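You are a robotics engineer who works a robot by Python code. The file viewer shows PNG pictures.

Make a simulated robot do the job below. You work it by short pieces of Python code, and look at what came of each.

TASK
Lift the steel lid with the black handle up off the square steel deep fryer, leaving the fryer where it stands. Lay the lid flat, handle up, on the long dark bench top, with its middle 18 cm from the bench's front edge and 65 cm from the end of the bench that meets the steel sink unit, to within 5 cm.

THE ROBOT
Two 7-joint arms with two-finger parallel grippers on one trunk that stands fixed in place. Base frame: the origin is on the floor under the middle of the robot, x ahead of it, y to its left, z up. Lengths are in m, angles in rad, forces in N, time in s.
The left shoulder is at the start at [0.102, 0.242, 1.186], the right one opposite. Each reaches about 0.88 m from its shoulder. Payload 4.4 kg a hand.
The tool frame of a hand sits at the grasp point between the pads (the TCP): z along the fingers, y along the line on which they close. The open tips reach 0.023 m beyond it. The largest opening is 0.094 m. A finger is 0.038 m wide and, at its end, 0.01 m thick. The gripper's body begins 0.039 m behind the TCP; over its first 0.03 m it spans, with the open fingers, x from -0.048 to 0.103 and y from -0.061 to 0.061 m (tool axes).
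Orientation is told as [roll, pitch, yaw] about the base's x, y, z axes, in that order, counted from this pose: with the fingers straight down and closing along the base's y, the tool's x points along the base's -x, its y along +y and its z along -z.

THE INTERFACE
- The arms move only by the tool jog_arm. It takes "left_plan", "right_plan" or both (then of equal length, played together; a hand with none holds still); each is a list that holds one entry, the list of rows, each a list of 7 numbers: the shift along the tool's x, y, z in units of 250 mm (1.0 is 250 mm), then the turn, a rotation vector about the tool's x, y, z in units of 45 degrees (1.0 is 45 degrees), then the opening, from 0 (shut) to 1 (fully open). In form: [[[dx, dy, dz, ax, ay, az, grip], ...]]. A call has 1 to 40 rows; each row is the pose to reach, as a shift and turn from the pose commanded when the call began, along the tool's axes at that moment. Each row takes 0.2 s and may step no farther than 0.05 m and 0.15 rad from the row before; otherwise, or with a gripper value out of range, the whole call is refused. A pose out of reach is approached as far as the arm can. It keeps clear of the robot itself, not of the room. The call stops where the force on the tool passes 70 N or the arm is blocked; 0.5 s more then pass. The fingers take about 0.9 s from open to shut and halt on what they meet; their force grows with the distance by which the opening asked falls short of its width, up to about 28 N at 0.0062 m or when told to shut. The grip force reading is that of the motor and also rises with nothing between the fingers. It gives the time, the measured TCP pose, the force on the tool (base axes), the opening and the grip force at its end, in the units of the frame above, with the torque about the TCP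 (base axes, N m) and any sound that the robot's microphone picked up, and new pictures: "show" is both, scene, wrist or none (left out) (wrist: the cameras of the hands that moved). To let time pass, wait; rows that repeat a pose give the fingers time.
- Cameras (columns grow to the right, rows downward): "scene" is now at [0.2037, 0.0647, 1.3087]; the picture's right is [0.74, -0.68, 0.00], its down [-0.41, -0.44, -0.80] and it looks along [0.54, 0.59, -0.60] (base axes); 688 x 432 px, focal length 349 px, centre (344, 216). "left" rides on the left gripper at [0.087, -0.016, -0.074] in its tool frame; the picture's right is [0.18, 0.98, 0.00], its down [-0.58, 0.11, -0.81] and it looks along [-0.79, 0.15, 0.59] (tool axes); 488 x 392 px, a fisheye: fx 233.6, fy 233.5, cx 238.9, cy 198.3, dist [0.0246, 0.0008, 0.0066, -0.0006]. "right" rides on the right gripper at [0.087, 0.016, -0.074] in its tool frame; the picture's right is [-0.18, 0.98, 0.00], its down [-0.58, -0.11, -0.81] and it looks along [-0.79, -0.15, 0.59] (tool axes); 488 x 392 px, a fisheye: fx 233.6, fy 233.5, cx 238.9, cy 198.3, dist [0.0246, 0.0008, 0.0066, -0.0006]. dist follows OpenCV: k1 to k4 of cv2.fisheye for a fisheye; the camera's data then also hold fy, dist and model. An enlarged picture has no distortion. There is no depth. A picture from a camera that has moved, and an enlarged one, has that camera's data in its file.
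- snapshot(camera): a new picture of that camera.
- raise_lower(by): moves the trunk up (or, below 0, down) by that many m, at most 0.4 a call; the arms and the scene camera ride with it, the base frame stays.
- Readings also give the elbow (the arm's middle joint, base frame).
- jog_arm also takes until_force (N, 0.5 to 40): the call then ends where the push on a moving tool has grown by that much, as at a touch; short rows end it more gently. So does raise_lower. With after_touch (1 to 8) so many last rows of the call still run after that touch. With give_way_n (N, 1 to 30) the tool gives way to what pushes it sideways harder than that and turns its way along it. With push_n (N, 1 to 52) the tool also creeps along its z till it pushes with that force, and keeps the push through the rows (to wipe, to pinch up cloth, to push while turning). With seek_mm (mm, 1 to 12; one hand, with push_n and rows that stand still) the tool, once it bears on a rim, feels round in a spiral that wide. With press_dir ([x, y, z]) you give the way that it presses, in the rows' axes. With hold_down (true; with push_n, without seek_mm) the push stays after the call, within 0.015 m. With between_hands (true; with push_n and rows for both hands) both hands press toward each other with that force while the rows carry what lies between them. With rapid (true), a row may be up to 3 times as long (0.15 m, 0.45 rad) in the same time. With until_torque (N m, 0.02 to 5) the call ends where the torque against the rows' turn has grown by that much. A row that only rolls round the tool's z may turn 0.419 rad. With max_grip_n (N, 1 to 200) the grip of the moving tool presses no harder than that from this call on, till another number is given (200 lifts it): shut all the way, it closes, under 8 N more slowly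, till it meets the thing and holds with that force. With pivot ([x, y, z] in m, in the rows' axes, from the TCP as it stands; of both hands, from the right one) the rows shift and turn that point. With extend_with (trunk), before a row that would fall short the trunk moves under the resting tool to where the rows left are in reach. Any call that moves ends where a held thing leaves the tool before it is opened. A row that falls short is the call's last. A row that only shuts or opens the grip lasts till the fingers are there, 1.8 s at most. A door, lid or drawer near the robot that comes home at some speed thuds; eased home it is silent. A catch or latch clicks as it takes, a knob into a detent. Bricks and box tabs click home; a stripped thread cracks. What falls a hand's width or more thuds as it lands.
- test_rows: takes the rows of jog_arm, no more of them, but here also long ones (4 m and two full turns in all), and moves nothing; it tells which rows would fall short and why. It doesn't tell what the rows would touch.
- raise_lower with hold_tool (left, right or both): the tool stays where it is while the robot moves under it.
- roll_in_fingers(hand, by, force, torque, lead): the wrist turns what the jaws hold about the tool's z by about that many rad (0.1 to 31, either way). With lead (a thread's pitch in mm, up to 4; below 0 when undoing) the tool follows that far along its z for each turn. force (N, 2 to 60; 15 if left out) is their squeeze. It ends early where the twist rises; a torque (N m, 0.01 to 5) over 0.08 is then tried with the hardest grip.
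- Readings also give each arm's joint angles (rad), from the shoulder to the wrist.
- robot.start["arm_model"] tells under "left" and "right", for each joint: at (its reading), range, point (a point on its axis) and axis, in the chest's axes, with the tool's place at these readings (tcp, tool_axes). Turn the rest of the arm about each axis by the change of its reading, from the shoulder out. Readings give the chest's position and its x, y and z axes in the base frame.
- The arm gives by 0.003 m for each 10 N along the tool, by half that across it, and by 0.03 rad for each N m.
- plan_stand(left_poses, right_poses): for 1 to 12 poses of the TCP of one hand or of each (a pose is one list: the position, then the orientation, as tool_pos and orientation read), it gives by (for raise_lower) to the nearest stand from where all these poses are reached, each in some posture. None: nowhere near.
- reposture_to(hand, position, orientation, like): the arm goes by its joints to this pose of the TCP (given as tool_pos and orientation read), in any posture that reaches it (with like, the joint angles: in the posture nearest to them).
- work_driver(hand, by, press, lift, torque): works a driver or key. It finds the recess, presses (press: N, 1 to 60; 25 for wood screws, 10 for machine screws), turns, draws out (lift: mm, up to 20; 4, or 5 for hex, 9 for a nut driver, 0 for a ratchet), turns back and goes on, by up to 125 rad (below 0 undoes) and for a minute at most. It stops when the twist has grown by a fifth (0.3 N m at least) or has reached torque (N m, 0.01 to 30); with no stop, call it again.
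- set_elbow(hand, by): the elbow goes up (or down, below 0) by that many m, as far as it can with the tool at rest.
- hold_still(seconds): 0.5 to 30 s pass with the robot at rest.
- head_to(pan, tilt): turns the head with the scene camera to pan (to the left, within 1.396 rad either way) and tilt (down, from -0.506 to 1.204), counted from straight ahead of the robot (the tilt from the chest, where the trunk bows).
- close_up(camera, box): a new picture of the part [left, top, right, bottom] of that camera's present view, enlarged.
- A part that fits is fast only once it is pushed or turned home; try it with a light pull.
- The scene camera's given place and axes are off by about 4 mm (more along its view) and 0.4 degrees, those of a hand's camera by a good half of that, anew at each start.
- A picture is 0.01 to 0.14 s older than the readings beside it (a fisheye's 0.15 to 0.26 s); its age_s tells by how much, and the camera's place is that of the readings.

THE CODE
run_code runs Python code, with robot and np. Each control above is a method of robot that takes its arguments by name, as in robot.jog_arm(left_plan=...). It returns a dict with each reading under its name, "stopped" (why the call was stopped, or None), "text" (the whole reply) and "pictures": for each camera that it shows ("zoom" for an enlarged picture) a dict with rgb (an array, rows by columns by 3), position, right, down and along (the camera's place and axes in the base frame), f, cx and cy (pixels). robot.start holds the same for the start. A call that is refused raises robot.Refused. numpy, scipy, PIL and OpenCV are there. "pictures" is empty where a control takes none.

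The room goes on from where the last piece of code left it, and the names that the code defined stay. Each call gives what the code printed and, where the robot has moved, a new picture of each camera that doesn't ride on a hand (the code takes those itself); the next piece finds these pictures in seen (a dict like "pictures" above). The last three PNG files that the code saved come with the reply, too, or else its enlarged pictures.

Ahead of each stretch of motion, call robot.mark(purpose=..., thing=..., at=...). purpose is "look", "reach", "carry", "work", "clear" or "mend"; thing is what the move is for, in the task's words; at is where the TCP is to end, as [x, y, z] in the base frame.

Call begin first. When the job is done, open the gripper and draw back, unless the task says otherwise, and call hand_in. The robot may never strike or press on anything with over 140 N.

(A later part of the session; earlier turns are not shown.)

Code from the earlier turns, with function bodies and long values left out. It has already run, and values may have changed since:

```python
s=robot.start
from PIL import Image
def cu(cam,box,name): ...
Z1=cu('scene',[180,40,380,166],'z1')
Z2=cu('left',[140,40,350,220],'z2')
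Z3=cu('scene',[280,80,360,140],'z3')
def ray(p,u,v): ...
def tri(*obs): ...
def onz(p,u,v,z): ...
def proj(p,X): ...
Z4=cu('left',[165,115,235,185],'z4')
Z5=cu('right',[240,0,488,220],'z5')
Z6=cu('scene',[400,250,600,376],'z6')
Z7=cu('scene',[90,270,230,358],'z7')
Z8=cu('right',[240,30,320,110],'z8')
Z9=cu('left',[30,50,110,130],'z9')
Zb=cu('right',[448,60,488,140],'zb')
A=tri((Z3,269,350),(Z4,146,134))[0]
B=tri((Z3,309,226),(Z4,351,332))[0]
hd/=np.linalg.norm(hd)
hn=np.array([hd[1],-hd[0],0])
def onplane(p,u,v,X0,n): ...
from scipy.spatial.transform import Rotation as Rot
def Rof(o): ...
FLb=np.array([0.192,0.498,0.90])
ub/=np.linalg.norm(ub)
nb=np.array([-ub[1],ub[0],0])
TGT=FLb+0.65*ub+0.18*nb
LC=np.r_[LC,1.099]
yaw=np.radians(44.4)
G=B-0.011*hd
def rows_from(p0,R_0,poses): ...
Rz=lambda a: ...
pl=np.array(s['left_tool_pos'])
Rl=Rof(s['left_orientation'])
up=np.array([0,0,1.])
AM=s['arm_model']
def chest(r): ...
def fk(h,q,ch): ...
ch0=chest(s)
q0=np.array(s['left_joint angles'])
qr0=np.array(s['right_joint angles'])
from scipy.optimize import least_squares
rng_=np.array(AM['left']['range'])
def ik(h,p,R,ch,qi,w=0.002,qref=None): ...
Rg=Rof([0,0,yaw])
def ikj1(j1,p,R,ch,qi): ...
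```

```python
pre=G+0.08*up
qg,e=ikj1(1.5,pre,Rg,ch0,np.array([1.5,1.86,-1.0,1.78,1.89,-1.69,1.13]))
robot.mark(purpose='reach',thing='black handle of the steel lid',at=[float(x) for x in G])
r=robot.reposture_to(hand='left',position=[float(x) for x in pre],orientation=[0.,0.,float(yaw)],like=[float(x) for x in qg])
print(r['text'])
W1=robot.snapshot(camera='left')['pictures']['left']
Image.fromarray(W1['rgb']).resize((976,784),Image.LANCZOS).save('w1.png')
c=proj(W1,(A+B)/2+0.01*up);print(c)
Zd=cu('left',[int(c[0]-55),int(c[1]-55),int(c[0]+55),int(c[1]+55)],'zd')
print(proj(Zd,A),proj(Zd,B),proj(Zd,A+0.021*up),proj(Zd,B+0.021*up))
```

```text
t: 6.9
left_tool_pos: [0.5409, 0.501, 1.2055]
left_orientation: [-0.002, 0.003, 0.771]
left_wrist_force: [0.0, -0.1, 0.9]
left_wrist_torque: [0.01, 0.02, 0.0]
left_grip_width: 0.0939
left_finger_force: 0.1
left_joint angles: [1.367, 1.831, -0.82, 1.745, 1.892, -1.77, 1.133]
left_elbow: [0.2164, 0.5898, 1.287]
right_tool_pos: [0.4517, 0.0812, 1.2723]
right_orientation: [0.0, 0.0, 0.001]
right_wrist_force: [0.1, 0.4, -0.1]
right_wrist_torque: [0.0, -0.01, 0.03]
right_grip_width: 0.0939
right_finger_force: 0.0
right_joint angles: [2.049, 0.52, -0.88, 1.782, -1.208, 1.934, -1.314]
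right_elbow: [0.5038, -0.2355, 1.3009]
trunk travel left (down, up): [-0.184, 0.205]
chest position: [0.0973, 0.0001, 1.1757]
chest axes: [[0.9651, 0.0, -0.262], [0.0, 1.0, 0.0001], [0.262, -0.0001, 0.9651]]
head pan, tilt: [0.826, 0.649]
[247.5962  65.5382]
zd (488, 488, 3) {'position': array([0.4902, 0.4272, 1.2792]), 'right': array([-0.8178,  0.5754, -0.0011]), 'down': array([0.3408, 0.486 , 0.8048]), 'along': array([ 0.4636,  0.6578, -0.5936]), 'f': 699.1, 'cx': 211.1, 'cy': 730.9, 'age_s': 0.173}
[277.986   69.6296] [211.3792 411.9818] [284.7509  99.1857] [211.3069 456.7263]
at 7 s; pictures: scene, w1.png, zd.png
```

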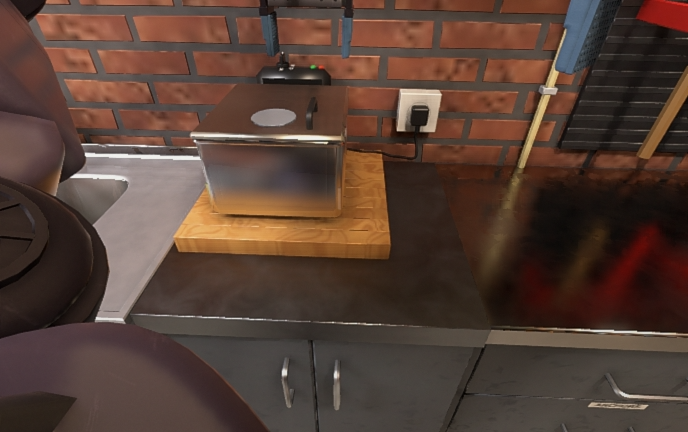

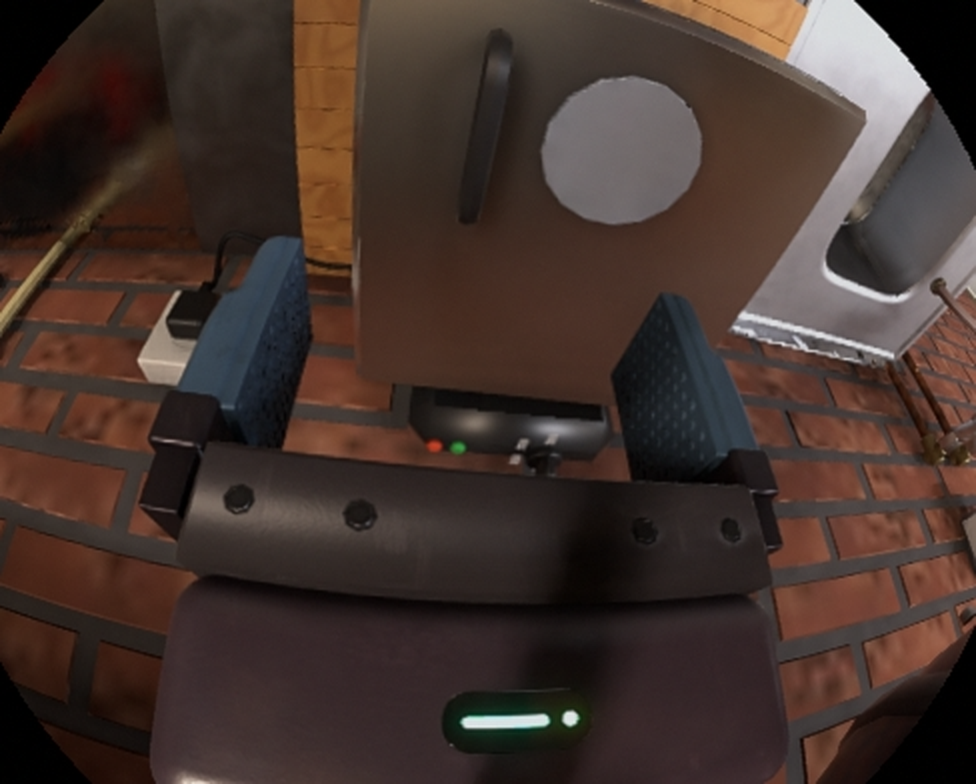

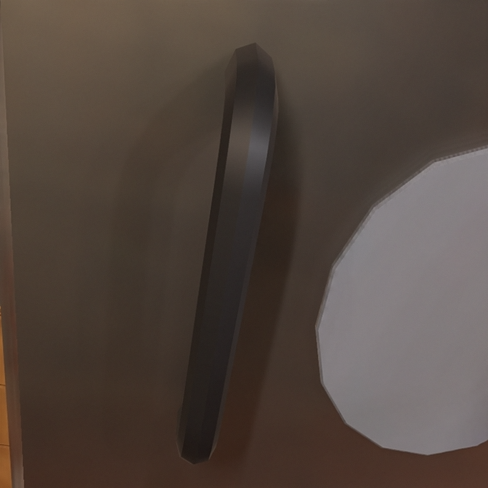

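```python
r1=r
p1=np.array(r['left_tool_pos']);R1=Rof(r['left_orientation'])
print('near foot',tri((Z3,269,350),(Z4,146,134),(Zd,250,68)),tri((Z4,146,134),(Zd,250,68)))
print('disc',tri((Z1,322,265),(Z2,214,276),(W1,311,75)),tri((Z2,214,276),(W1,311,75)))
print('green',tri((Z1,458,91),(Z2,296,444),(W1,229,224)),tri((Z2,296,444),(W1,229,224)))
for uv in [(248,140),(230,260),(205,410),(197,448)]:
    X=onz(Zd,*uv,1.120);print(uv,X,R1.T@(X-p1))
Ze=cu('left',[110,100,190,180],'ze')
Zf=cu('left',[290,130,370,210],'zf')
Zg=cu('scene',[230,20,390,140],'zg')
for sy in(-1,1):
  for sx in (1,-1):
    X=p1+R1@np.array([sx*0.018,sy*0.047,0.021]);print(sy,sx,proj(Ze if sy<0 else Zf,X),proj(Zg,X))
for dy in [0,-25,-45,-90]:
    d=np.radians(dy)
    Pp=TGT+Rz(d)@(G-LC);Pp[2]=0.90+0.005+0.026
    Rp=Rof([0,0,yaw+d])
    poses=[(G,Rg,.5),(G+0.05*up,Rg,.5),(Pp+0.2*up,Rp,.5),(Pp+0.1*up,Rp,.5),(Pp,Rp,.5)]
    t=robot.test_rows(left_plan=[rows_from(p1,R1,poses)])
    print(dy,Pp,t['text'])
```

```text
near foot (array([0.5007, 0.4601, 1.0973]), [0.0022, 0.0016, 0.0031]) (array([0.5036, 0.4595, 1.091 ]), [0.0006, 0.0006])
disc (array([0.4824, 0.5257, 1.0993]), [0.0038, 0.0019, 0.0045]) (array([0.4857, 0.5266, 1.0914]), [0.0002, 0.0002])
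green (array([0.6527, 0.6398, 1.1253]), [0.0025, 0.0018, 0.0029]) (array([0.6589, 0.6435, 1.1198]), [0.0004, 0.0004])
(248, 140) [0.5067 0.4619 1.12  ] [ 0.0515 -0.0041  0.0857]
(230, 260) [0.5199 0.4757 1.12  ] [ 0.0324 -0.0033  0.0856]
(205, 410) [0.5422 0.4982 1.12  ] [ 0.0008 -0.0027  0.0855]
(197, 448) [0.5495 0.5051 1.12  ] [-0.0092 -0.0029  0.0855]
ze (488, 488, 3) {'position': array([0.4902, 0.4272, 1.2792]), 'right': array([-0.8178,  0.5754, -0.0011]), 'down': array([0.3408, 0.486 , 0.8048]), 'along': array([ 0.4636,  0.6578, -0.5936]), 'f': 1115.3, 'cx': 725.2, 'cy': 564.8, 'age_s': 0.173}
zf (488, 488, 3) {'position': array([0.4902, 0.4272, 1.2792]), 'right': array([-0.8178,  0.5754, -0.0011]), 'down': array([0.3408, 0.486 , 0.8048]), 'along': array([ 0.4636,  0.6578, -0.5936]), 'f': 1162.8, 'cx': -258.4, 'cy': 405.9, 'age_s': 0.173}
zg (432, 688, 3) {'position': array([0.2037, 0.0646, 1.3088]), 'right': array([ 0.7355, -0.6775,  0.    ]), 'down': array([-0.4093, -0.4443, -0.7969]), 'along': array([ 0.5399,  0.5861, -0.6041]), 'f': 1257.2, 'cx': 466.4, 'cy': 705.6, 'age_s': 0.105}
-1 1 [289.4475 160.9379] [462.1398 147.1222]
-1 -1 [326.2493 418.1873] [467.1472 125.8734]
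1 1 [227.8985 132.7738] [226.4924 144.36  ]
1 -1 [ 83.1373 347.4699] [244.2395 123.4321]
0 [0.7936 0.0916 0.931 ] every row is in reach
-25 [0.7629 0.0905 0.931 ] every row is in reach
-45 [0.7398 0.0992 0.931 ] every row is in reach
-90 [0.7071 0.1426 0.931 ] every row is in reach
at 7 s; pictures: scene, ze.png, zf.png, zg.png
```

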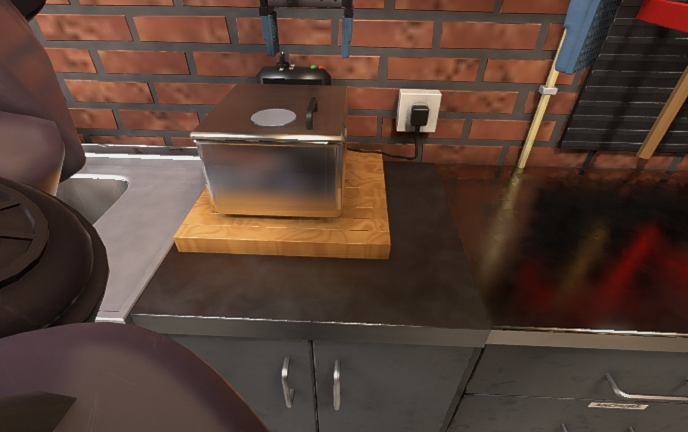

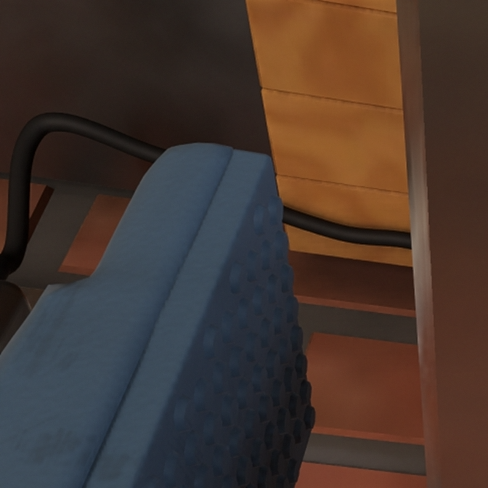

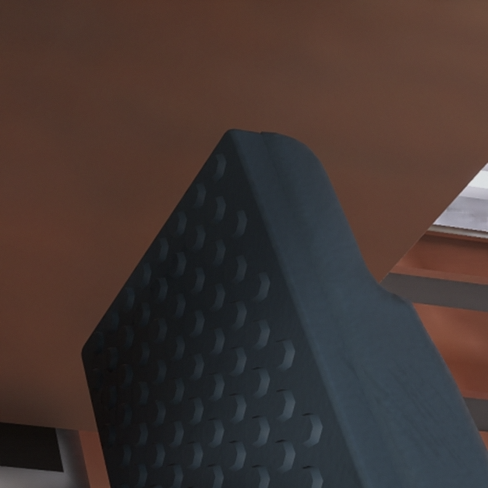

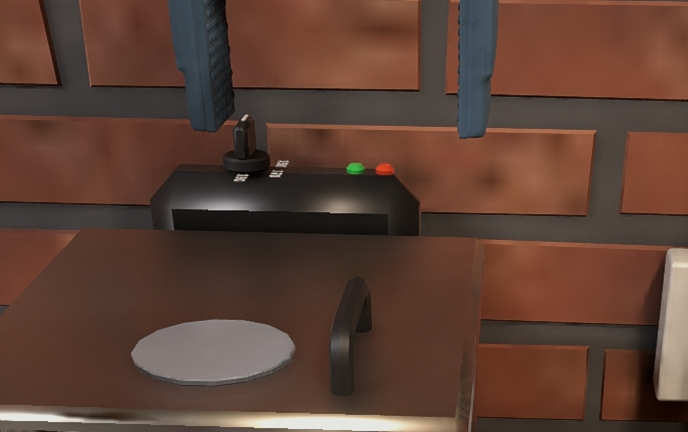

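```python
camof=lambda p:('s' if abs(p['position'][0]-0.2037)<0.002 else 'r' if abs(p['position'][1]-0.098)<0.002 else 'l')
pts={
'A':[(Z3,269,350),(Z4,146,134),(Zd,250,68),(Zb,406,368)],
'B':[(Z3,309,226),(Z4,351,332),(Zb,408,424)],
'disc':[(Z1,322,264),(Z2,214,276),(W1,311,75)],
'green':[(Z1,458,91),(Z2,296,444),(W1,229,224),(Z5,471,404)],
'red':[(Z1,486,92),(Z2,283,448),(W1,217,223),(Z5,449,411)],
'seam':[(Z6,314,273),(Z8,205,254),(Z9,293,287)],
'f1':[(Zg,461,137),(Ze,270,155)],
'f2':[(Zg,216,131),(Zf,230,129)],
'f3':[(Zg,234,112),(Zf,82,350)],
}
names=list(pts);X0=np.array([tri(*pts[n])[0] for n in names])
known={'f1':[0.018,-0.048,0.0215],'f2':[0.018,0.048,0.0215],'f3':[-0.018,0.048,0.0215]}
def fix(p,c):
    M=np.array([p['right'],p['down'],p['along']]).T
    q=dict(p);q['position']=p['position']+M@c[:3];M2=M@Rot.from_rotvec(c[3:]).as_matrix()
    q['right'],q['down'],q['along']=M2.T;return q
def res(x):
    C=dict(s=x[:6],l=x[6:12],r=x[12:18]);X=x[18:].reshape(-1,3);o=[]
    for n,Xi in zip(names,X):
        for p,u,v in pts[n]:
            k=camof(p);oo,d=ray(fix(p,C[k]),u,v);e=(Xi-oo)/np.linalg.norm(Xi-oo)-d
            o+=list(e/(0.0015 if k=='s' else 0.004))
        if n in known:o+=list((R1.T@(Xi-p1)-known[n])/0.001)
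    o+=list(x[:3]/[.003,.003,.005])+list(x[3:6]/0.005)+list(x[6:9]/.002)+list(x[9:12]/.003)+list(x[12:15]/.002)+list(x[15:18]/.004)
    return np.array(o)
sol=least_squares(res,np.r_[np.zeros(18),X0.ravel()],x_scale=0.003,diff_step=None)
print(sol.cost,sol.x[:18].reshape(3,6))
CC=dict(s=sol.x[:6],l=sol.x[6:12],r=sol.x[12:18])
XS=dict(zip(names,sol.x[18:].reshape(-1,3)))
for n in names:print(n,XS[n],R1.T@(XS[n]-p1))
zl=(XS['A'][2]+XS['B'][2])/2
for uv in [(248,140),(230,260),(205,410),(197,448)]:
    X=onz(fix(Zd,CC['l']),*uv,zl+0.021);print(uv,X,R1.T@(X-p1))
cs=[onz(fix(Z1,CC['s']),u,v,zl) for u,v in [(43,315),(555,329),(573,159),(196,150)]];print(np.array(cs),np.mean(cs,0))
zb=XS['seam'][2]
print(onz(fix(Z7,CC['s']),197,216,zb),onz(fix(Z6,CC['s']),314,273,zb))
print(onz(fix(Z7,CC['s']),197,216,.9),onz(fix(Z6,CC['s']),314,273,.9))
```

```text
8.392853968087318 [[ 0.0014  0.0015  0.0045 -0.0021  0.0045 -0.0054]
 [ 0.0009  0.0002  0.0003 -0.0008 -0.0004  0.0017]
 [-0.0004 -0.0003 -0.0012  0.0008  0.0011 -0.0004]]
A [0.5027 0.46   1.0934] [ 0.0556 -0.0025  0.1122]
B [0.5536 0.5104 1.0931] [-0.016  -0.0019  0.1123]
disc [0.4845 0.5264 1.0958] [0.0224 0.0578 0.1096]
green [0.6584 0.6441 1.1204] [-0.1842  0.0209  0.0845]
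red [0.6703 0.6332 1.1199] [-0.1852  0.0048  0.085 ]
seam [0.5486 0.1372 0.8957] [ 0.2471 -0.2657  0.3111]
f1 [0.5618 0.454  1.1839] [ 0.0177 -0.0482  0.0217]
f2 [0.4946 0.5228 1.1842] [0.0179 0.048  0.0213]
f3 [0.5208 0.5484 1.184 ] [-0.0186  0.0481  0.0214]
(248, 140) [0.5068 0.4641 1.1143] [ 0.0499 -0.0025  0.0914]
(230, 260) [0.5205 0.4784 1.1143] [ 0.0301 -0.0018  0.0913]
(205, 410) [0.5435 0.5017 1.1143] [-0.0027 -0.0011  0.0912]
(197, 448) [0.5511 0.5088 1.1143] [-0.013  -0.0014  0.0912]
[[0.369  0.565  1.0933]
 [0.5212 0.4103 1.0933]
 [0.6827 0.5723 1.0933]
 [0.531  0.728  1.0933]] [0.526  0.5689 1.0933]
[0.1956 0.4934 0.8957] [0.5484 0.1371 0.8957]
[0.1957 0.4889 0.9   ] [0.5448 0.1363 0.9   ]
at 7 s; pictures: none, as the robot has not moved
```

```python
A,B=XS['A'],XS['B'];hd=B-A;hd[2]=0;hd/=np.linalg.norm(hd);hn=np.array([hd[1],-hd[0],0])
yaw=np.arctan2(hd[1],hd[0]);Rg=Rof([0,0,yaw]);print(np.degrees(yaw))
LC=np.array([0.526,0.569,zl])
G=B-0.011*hd-0.0003*hn;G[2]=zl+0.0265
sm=lambda t:t*t*(3-2*t)
def slerp(Ra,Rb,t):return Ra@Rot.from_rotvec(t*Rot.from_matrix(Ra.T@Rb).as_rotvec()).as_matrix()
N=8;poses=[]
for i in range(1,N+1):
    t=sm(i/N);txy=sm(min(1,i/5))
    p=p1+(G-p1)*np.array([txy,txy,t])
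    poses.append((p,slerp(R1,Rg,txy),1-0.65*min(1,i/4)))
robot.mark(purpose='reach',thing='black handle of the steel lid',at=[float(x) for x in G])
r=robot.jog_arm(left_plan=[rows_from(p1,R1,poses)],show='wrist')
print(G);print(r['text'])
W2=r['pictures']['left'];Image.fromarray(W2['rgb']).resize((976,784),Image.LANCZOS).save('w2.png')
Zh=cu('scene',[260,70,370,140],'zh')
```

```text
44.71452023377539
[0.5456 0.5029 1.1198]
t: 8.7
left_tool_pos: [0.5454, 0.5045, 1.1188]
left_orientation: [0.0, -0.003, 0.786]
left_wrist_force: [-0.4, 0.0, -0.1]
left_wrist_torque: [0.0, 0.01, -0.01]
left_grip_width: 0.0327
left_finger_force: 0.0
left_joint angles: [1.22, 1.84, -0.892, 1.815, 1.841, -1.548, 1.141]
left_elbow: [0.2094, 0.5961, 1.279]
right_tool_pos: [0.4517, 0.0813, 1.2723]
right_orientation: [0.0, 0.0, 0.001]
right_wrist_force: [-1.1, -0.1, -0.8]
right_wrist_torque: [0.0, -0.01, 0.0]
right_grip_width: 0.0939
right_finger_force: 0.1
right_joint angles: [2.049, 0.52, -0.88, 1.782, -1.208, 1.934, -1.314]
right_elbow: [0.5038, -0.2355, 1.3009]
left joints allow a turn about the tool's z of: [4.014, -1.745]
trunk travel left (down, up): [-0.184, 0.205]
chest position: [0.0974, 0.0002, 1.1757]
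chest axes: [[0.9651, 0.0, -0.262], [0.0, 1.0, 0.0], [0.262, 0.0, 0.9651]]
head pan, tilt: [0.826, 0.649]
zh (432, 688, 3) {'position': array([0.2037, 0.0647, 1.3088]), 'right': array([ 0.7355, -0.6775,  0.    ]), 'down': array([-0.4093, -0.4444, -0.7969]), 'along': array([ 0.5399,  0.5861, -0.6042]), 'f': 2155.2, 'cx': 523.0, 'cy': 901.0, 'age_s': 0.109}
at 9 s; pictures: scene, w2.png, zh.png
```

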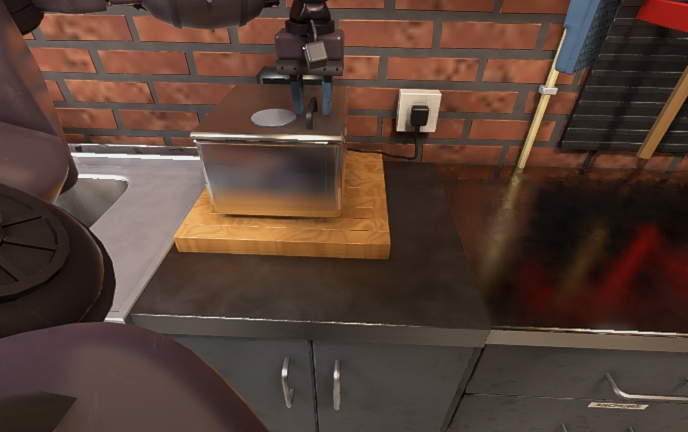

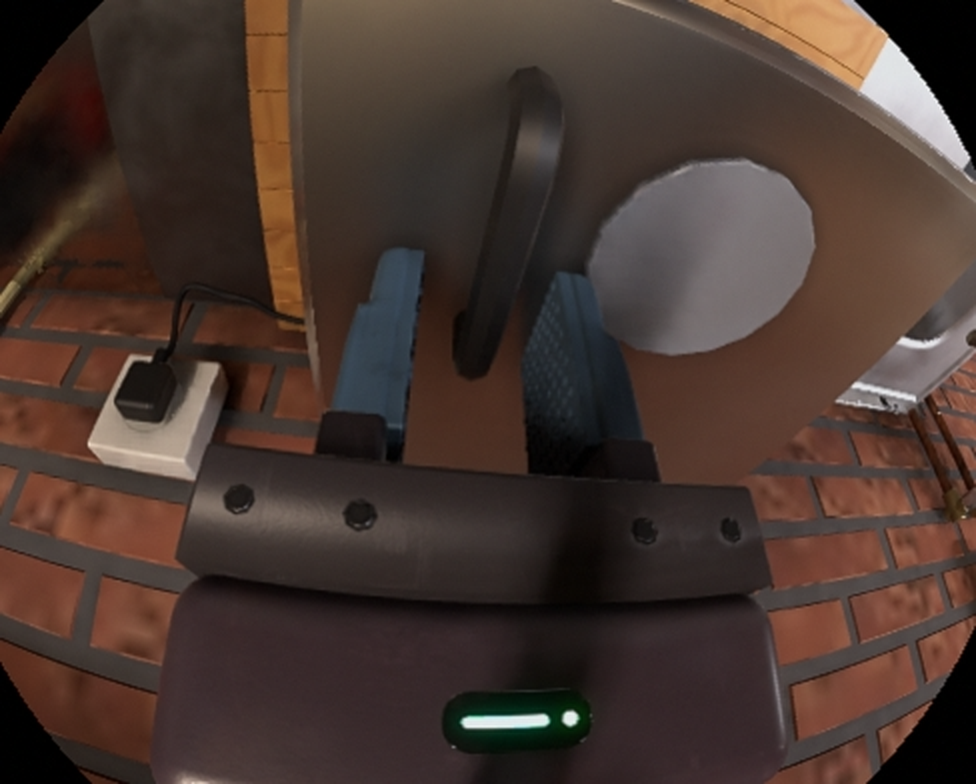

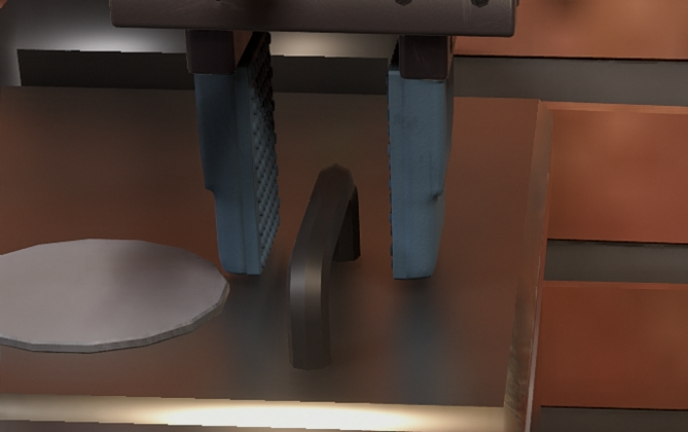

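```python
r=robot.jog_arm(left_plan=[[[0,0,0,0,0,0,0]]],show='wrist')
def brief(r):
    for k in ['stopped','t','left_tool_pos','left_orientation','left_wrist_force','left_wrist_torque','left_grip_width','left_finger_force','left_joint angles','left_elbow','chest position','right_tool_pos']:print(k,r.get(k))
    for l in r['text'].splitlines():
        if not l.startswith(('left_','right_','chest','t:','head','trunk')):print('>',l)
brief(r);r2=r
W3=r['pictures']['left'];Image.fromarray(W3['rgb']).resize((976,784),Image.LANCZOS).save('w3.png')
```

```text
stopped None
t 9.7
left_tool_pos [0.5454, 0.5043, 1.1187]
left_orientation [-0.001, -0.003, 0.786]
left_wrist_force [0.8, -0.2, 0.4]
left_wrist_torque [-0.02, 0.0, 0.0]
left_grip_width 0.0099
left_finger_force 27.9
left_joint angles [1.22, 1.84, -0.892, 1.815, 1.841, -1.546, 1.141]
left_elbow [0.2094, 0.5961, 1.279]
chest position [0.0973, 0.0002, 1.1757]
right_tool_pos [0.4517, 0.0812, 1.2723]
> left joints allow a turn about the tool's z of: [4.014, -1.745]
at 10 s; pictures: scene, w3.png
```

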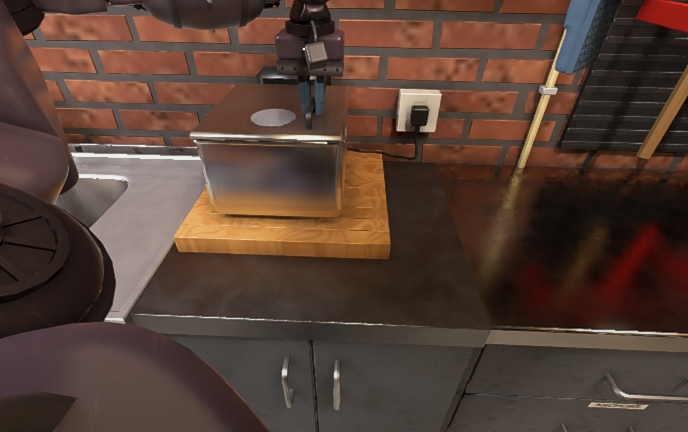

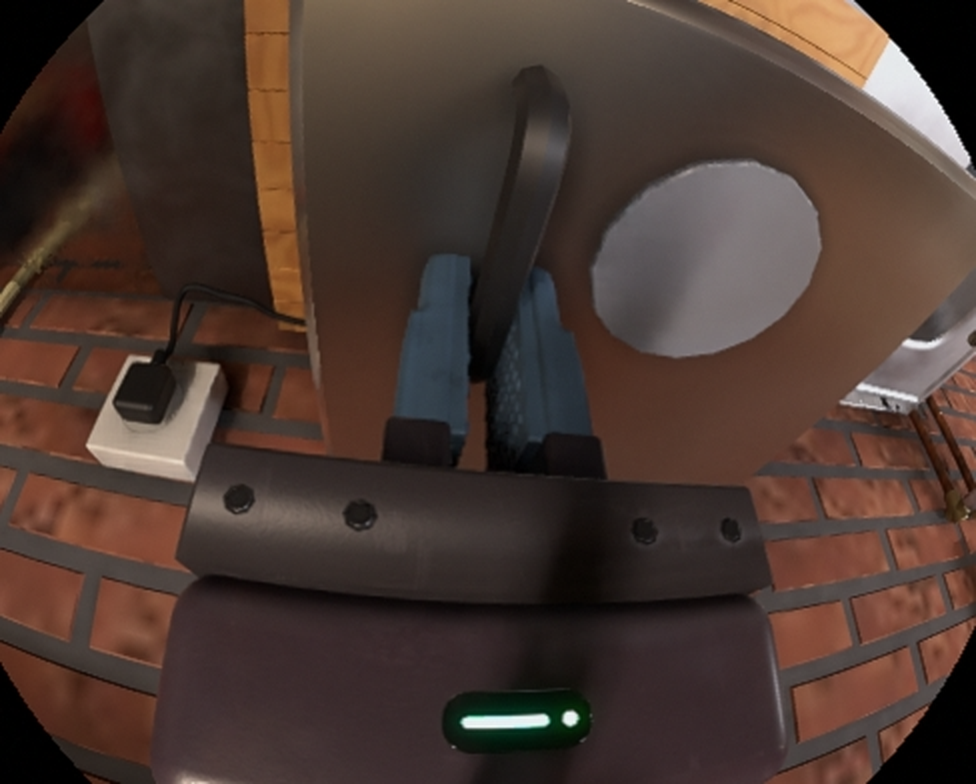

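```python
L1=G+0.055*up-0.004*hd
N=7;poses=[]
for i in range(1,N+1):
    t=sm(i/N);poses.append((G+0.055*up*t-0.004*hd*t**3,Rg,0))
robot.mark(purpose='carry',thing='steel lid with the black handle',at=[float(x) for x in L1])
r=robot.jog_arm(left_plan=[rows_from(G,Rg,poses)],show='wrist')
brief(r);r3=r
W4=r['pictures']['left'];Image.fromarray(W4['rgb']).resize((976,784),Image.LANCZOS).save('w4.png')
Zi=cu('scene',[160,40,380,180],'zi')
```

```text
stopped None
t 11.7
left_tool_pos [0.5409, 0.5025, 1.1739]
left_orientation [-0.001, -0.005, 0.786]
left_wrist_force [-1.0, 0.7, -3.2]
left_wrist_torque [-0.18, -0.07, 0.04]
left_grip_width 0.0099
left_finger_force 28.7
left_joint angles [1.405, 1.854, -0.951, 1.787, 1.88, -1.67, 1.141]
left_elbow [0.2122, 0.5963, 1.2904]
chest position [0.0975, 0.0004, 1.1757]
right_tool_pos [0.4518, 0.0815, 1.2723]
> left joints allow a turn about the tool's z of: [4.014, -1.745]
zi (432, 688, 3) {'position': array([0.2039, 0.0649, 1.3087]), 'right': array([ 0.7355, -0.6776,  0.0001]), 'down': array([-0.4094, -0.4445, -0.7967]), 'along': array([ 0.5399,  0.5859, -0.6043]), 'f': 1077.6, 'cx': 572.3, 'cy': 543.1, 'age_s': 0.104}
at 12 s; pictures: scene, w4.png, zi.png
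```

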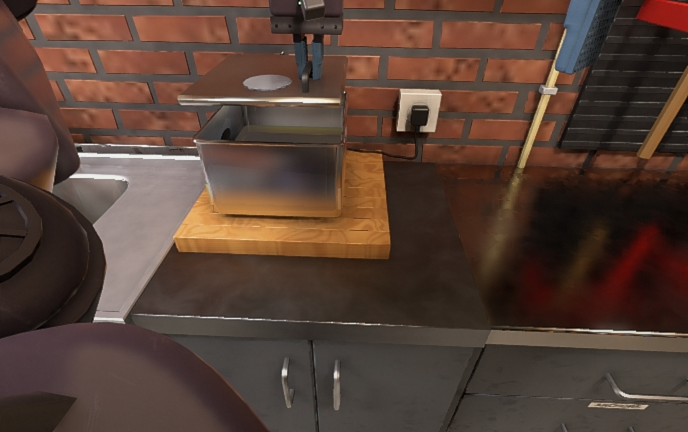

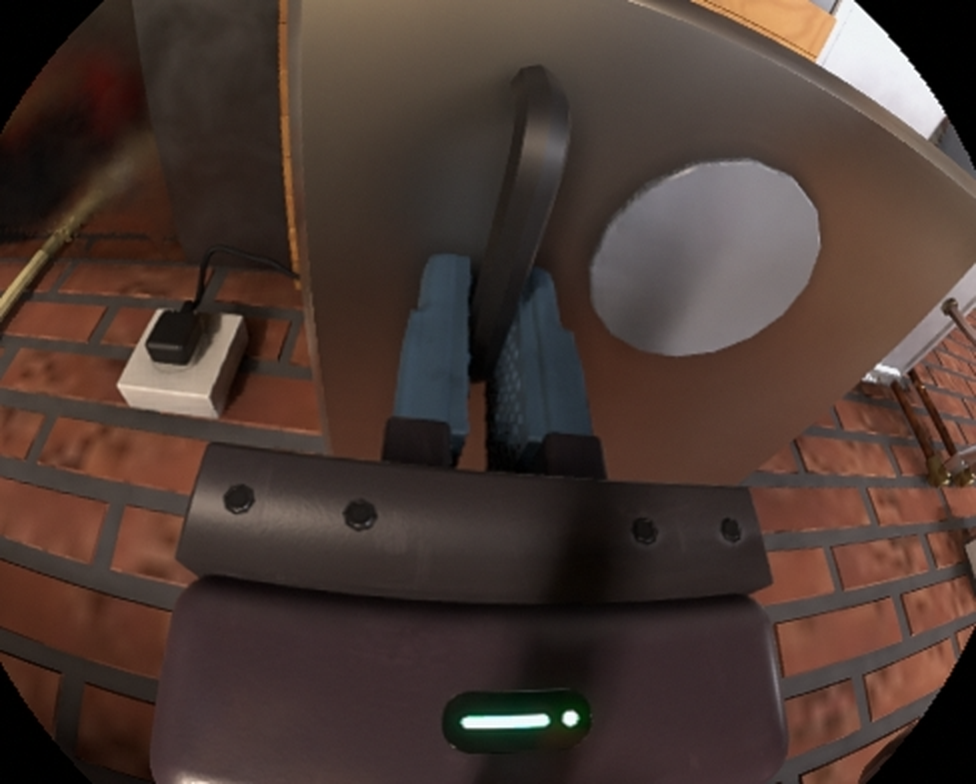

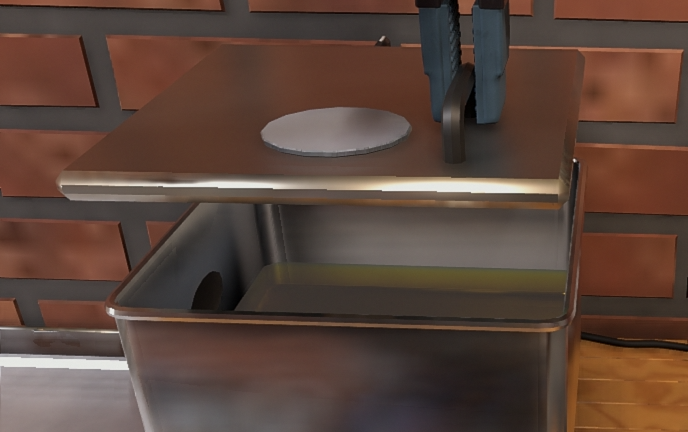

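```python
FLb=np.array([0.1956,0.492,0.897]);ub=np.array([0.5475,0.137,0.897])-FLb;ub/=np.linalg.norm(ub);nb=np.array([-ub[1],ub[0],0])
TGT=FLb+0.65*ub+0.18*nb
Pp=TGT+(G-LC);Pp[2]=0.897+0.012+0.026
Ph=Pp+0.02*up
ss=np.linspace(0,1,400)
c0=L1;c1=L1+0.55*(Ph-L1)*[1,1,0]-0.02*nb+0.005*up;c2=np.r_[Ph[:2],L1[2]+0.01];c3=Ph
cur=np.array([(1-t)**3*c0+3*(1-t)**2*t*c1+3*(1-t)*t*t*c2+t**3*c3 for t in ss])
al=np.r_[0,np.cumsum(np.linalg.norm(np.diff(cur,axis=0),axis=1))]
N=23;poses=[]
for i in range(1,N+1):
    a=sm(i/N)*al[-1];p=np.array([np.interp(a,al,cur[:,k]) for k in range(3)]);poses.append((p,Rg,0))
ok=True
for p,_,_ in poses:
    c=p-(G-LC);ul=(c-FLb)@ub-0.118;zb_=c[2]-0.015
    if ul<0.33 and zb_<1.105: ok=False
rows=rows_from(L1,Rg,poses)
t=robot.test_rows(left_plan=[rows]);print(TGT,Pp,al[-1],ok,t['text'])
if ok and 'every row' in t['text']:
    robot.mark(purpose='carry',thing='steel lid with the black handle',at=[float(x) for x in Pp])
    r=robot.jog_arm(left_plan=[rows],show='wrist');brief(r);r4=r
    W5=r['pictures']['left'];Image.fromarray(W5['rgb']).resize((976,784),Image.LANCZOS).save('w5.png')
    W5r=robot.snapshot(camera='right')['pictures']['right'];Image.fromarray(W5r['rgb']).resize((976,784),Image.LANCZOS).save('w5r.png')
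```

```text
[0.781  0.1571 0.897 ] [0.8006 0.091  0.935 ] 0.6094750018182103 True every row is in reach
stopped None
t 16.8
left_tool_pos [0.8029, 0.0942, 0.9532]
left_orientation [0.0, -0.001, 0.786]
left_wrist_force [0.2, -0.3, -3.8]
left_wrist_torque [-0.2, -0.1, -0.05]
left_grip_width 0.0099
left_finger_force 27.5
left_joint angles [1.627, 0.539, -1.182, 0.894, 1.428, -1.525, 1.466]
left_elbow [0.5135, 0.2853, 1.136]
chest position [0.0996, 0.0005, 1.1755]
right_tool_pos [0.4519, 0.0812, 1.2721]
> left joints allow a turn about the tool's z of: [4.363, -1.571]
at 17 s; pictures: scene, w5.png, w5r.png
```

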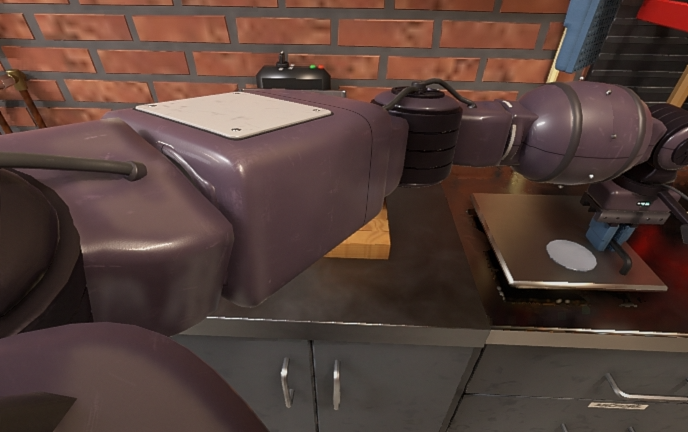

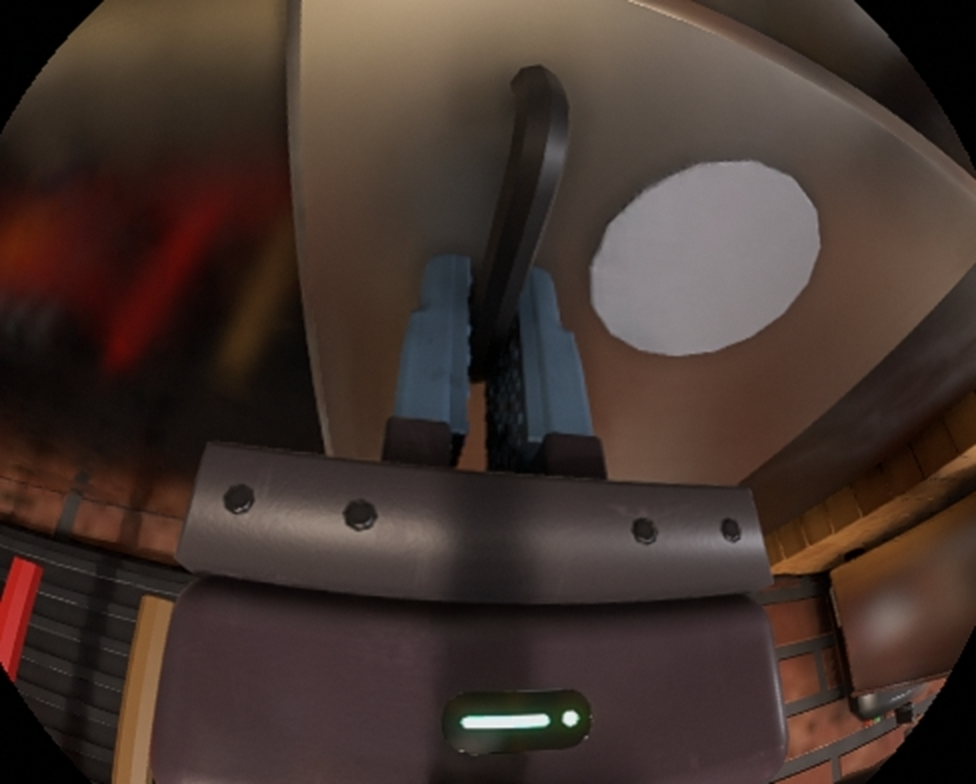

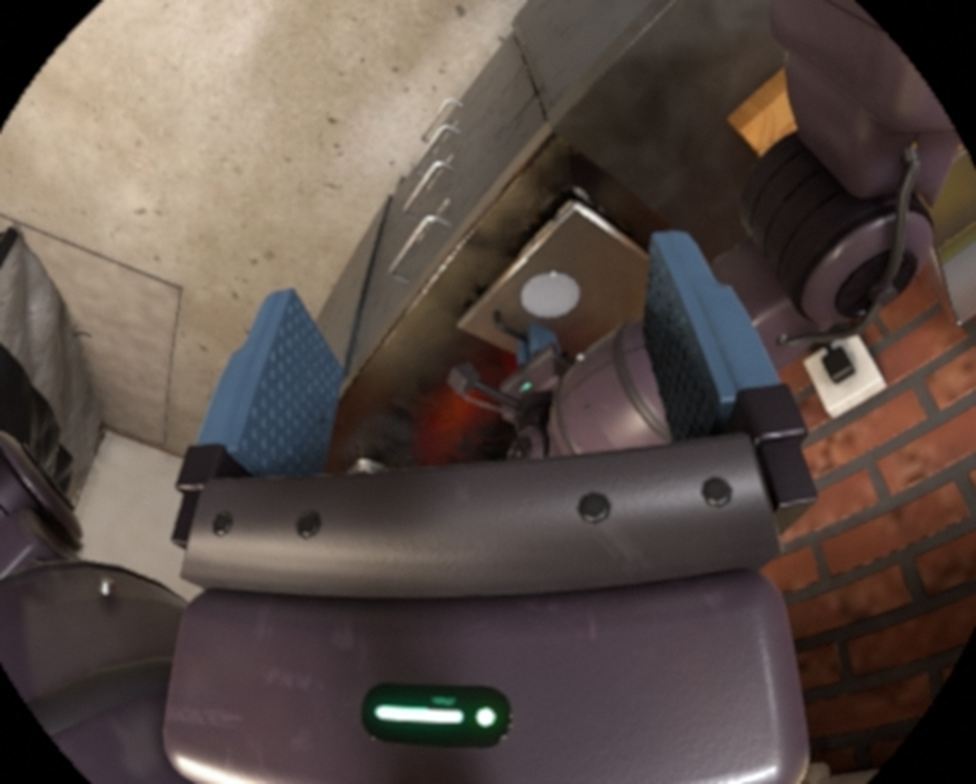

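```python
zs=[0.004,0.008,0.011,0.0135,0.0155,0.0175,0.0195,0.0215,0.0235,0.0255,0.0275,0.0295]
rows=[[0,0,z/0.25,0,0,0,0] for z in zs]
r=robot.jog_arm(left_plan=[rows],until_force=4,show='wrist');brief(r);r5=r
W6=r['pictures']['left'];Image.fromarray(W6['rgb']).resize((976,784),Image.LANCZOS).save('w6.png')
Zj=cu('scene',[450,170,688,320],'zj')
```

```text
stopped stopped in row 7 (left hand): the force on the tool changed by as much as was asked; the commanded pose now lies on the row's line, as far along as the tool got
t 18.7
left_tool_pos [0.8014, 0.0913, 0.9384]
left_orientation [0.006, -0.004, 0.787]
left_wrist_force [0.8, 0.6, -1.7]
left_wrist_torque [-0.07, -0.14, -0.02]
left_grip_width 0.0099
left_finger_force 28.4
left_joint angles [1.613, 0.527, -1.185, 0.883, 1.414, -1.511, 1.464]
left_elbow [0.5123, 0.2826, 1.1304]
chest position [0.0997, 0.0005, 1.1754]
right_tool_pos [0.4519, 0.0812, 1.2721]
> left joints allow a turn about the tool's z of: [4.363, -1.571]
> stopped in row 7 (left hand): the force on the tool changed by as much as was asked; the commanded pose now lies on the row's line, as far along as the tool got
zj (432, 688, 3) {'position': array([0.2046, 0.0646, 1.3079]), 'right': array([ 0.7355, -0.6775, -0.0001]), 'down': array([-0.4094, -0.4443, -0.7969]), 'along': array([ 0.5399,  0.5861, -0.6042]), 'f': 1005.8, 'cx': -302.7, 'cy': 132.5, 'age_s': 0.109}
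at 19 s; pictures: scene, w6.png, zj.png
```

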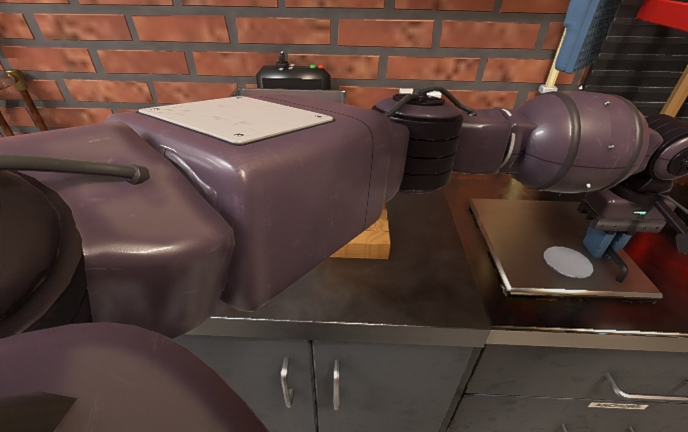

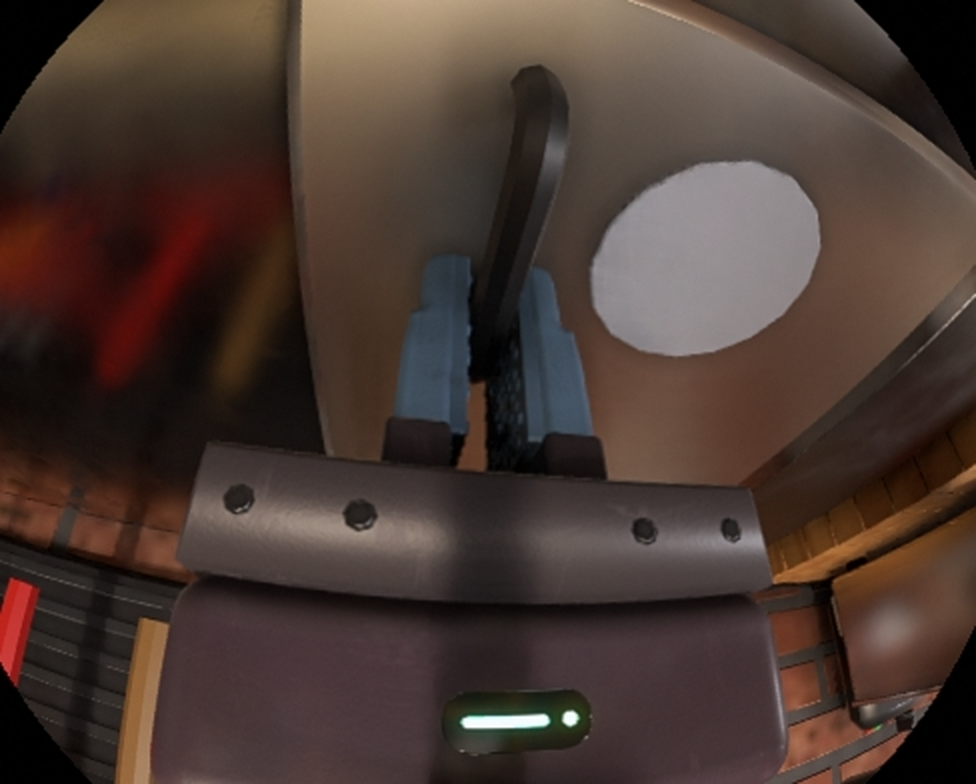

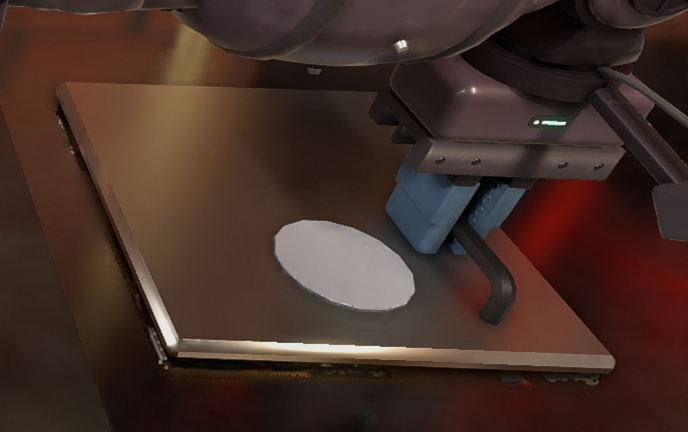

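```python
zt=r5['left_tool_pos'][2]-(1.1187-zl)
f=fix(Zj,CC['s'])
cFL,cFR,cBL=[onz(f,u,v,zt) for u,v in [(179,339),(611,355),(66,83)]]
mid=(cFR+cBL)/2
print(zt,[((c-FLb)@ub,(c-FLb)@nb) for c in (cFL,cFR,cBL,mid)])
r=robot.jog_arm(left_plan=[[[0,0,0.002/0.25,0,0,0,0]]],show='none');brief(r);r6=r
Zk=cu('scene',[450,170,688,320],'zk')
```

```text
0.9129804485871856 [(np.float64(0.54265146453095), np.float64(0.06167323081580777)), (np.float64(0.7563057050676015), np.float64(0.06216284414388058)), (np.float64(0.5418829606341686), np.float64(0.2912607210808062)), (np.float64(0.6490943328508851), np.float64(0.17671178261234338))]
stopped None
t 19.0
left_tool_pos [0.8015, 0.0913, 0.9384]
left_orientation [0.005, -0.006, 0.786]
left_wrist_force [-0.1, -0.4, 1.7]
left_wrist_torque [0.0, -0.02, 0.0]
left_grip_width 0.0099
left_finger_force 27.7
left_joint angles [1.611, 0.525, -1.185, 0.88, 1.414, -1.511, 1.463]
left_elbow [0.5121, 0.282, 1.1302]
chest position [0.0992, 0.0005, 1.1756]
right_tool_pos [0.4514, 0.0813, 1.2726]
> left joints allow a turn about the tool's z of: [4.363, -1.571]
zk (432, 688, 3) {'position': array([0.2041, 0.0647, 1.3081]), 'right': array([ 0.7355, -0.6775,  0.0001]), 'down': array([-0.4092, -0.4443, -0.797 ]), 'along': array([ 0.54  ,  0.5861, -0.604 ]), 'f': 1005.8, 'cx': -302.7, 'cy': 132.5, 'age_s': 0.117}
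at 19 s; pictures: scene, zk.png
```

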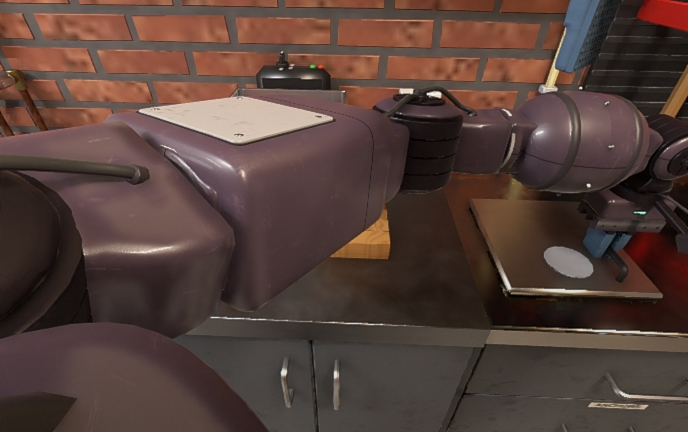

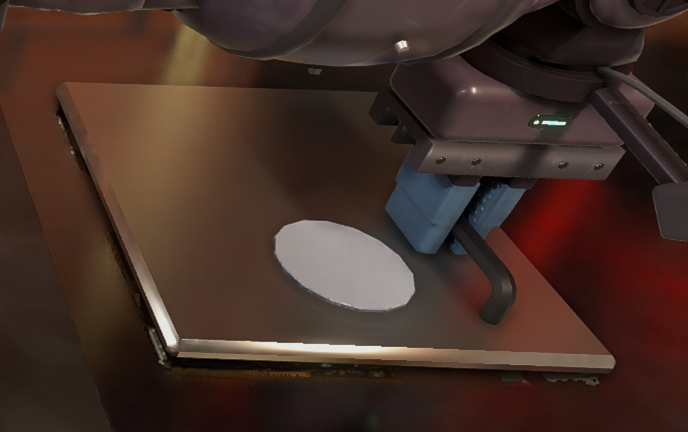

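```python
p6=np.array(r6['left_tool_pos']);R6=Rof(r6['left_orientation'])
E=p6+0.18*up-0.04*nb
N=8;poses=[]
for i in range(1,N+1):
    t=sm(i/N);poses.append((p6+0.18*up*t-0.04*nb*t*t,R6,0.33+0.67*min(1,max(0,(i-2)/4))))
rows=rows_from(p6,R6,poses)
t=robot.test_rows(left_plan=[rows]);print(t['text'])
if 'every row' in t['text']:
    robot.mark(purpose='clear',thing='steel lid with the black handle',at=[float(x) for x in E])
    r=robot.jog_arm(left_plan=[[[0,0,0,0,0,0,0.33]]+rows],show='wrist');brief(r);r7=r
    W7=r['pictures']['left'];Image.fromarray(W7['rgb']).resize((976,784),Image.LANCZOS).save('w7.png')
    Zl=cu('scene',[450,170,688,320],'zl')
    W7r=robot.snapshot(camera='right')['pictures']['right'];Image.fromarray(W7r['rgb']).resize((976,784),Image.LANCZOS).save('w7r.png')
```

```text
every row is in reach
stopped None
t 22.6
left_tool_pos [0.7724, 0.0659, 1.1165]
left_orientation [0.003, -0.007, 0.787]
left_wrist_force [0.2, 1.2, -0.5]
left_wrist_torque [0.03, 0.0, -0.02]
left_grip_width 0.0941
left_finger_force 0.2
left_joint angles [1.813, 0.613, -1.1, 1.044, 1.518, -1.761, 1.604]
left_elbow [0.5145, 0.2923, 1.2138]
chest position [0.0994, 0.0004, 1.1758]
right_tool_pos [0.4519, 0.0811, 1.272]
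> left joints allow a turn about the tool's z of: [4.538, -1.396]
zl (432, 688, 3) {'position': array([0.2042, 0.0645, 1.3084]), 'right': array([ 0.7355, -0.6775, -0.0002]), 'down': array([-0.4094, -0.4442, -0.7969]), 'along': array([ 0.5398,  0.5862, -0.6041]), 'f': 1005.8, 'cx': -302.7, 'cy': 132.5, 'age_s': 0.105}
at 23 s; pictures: scene, w7.png, zl.png, w7r.png
```

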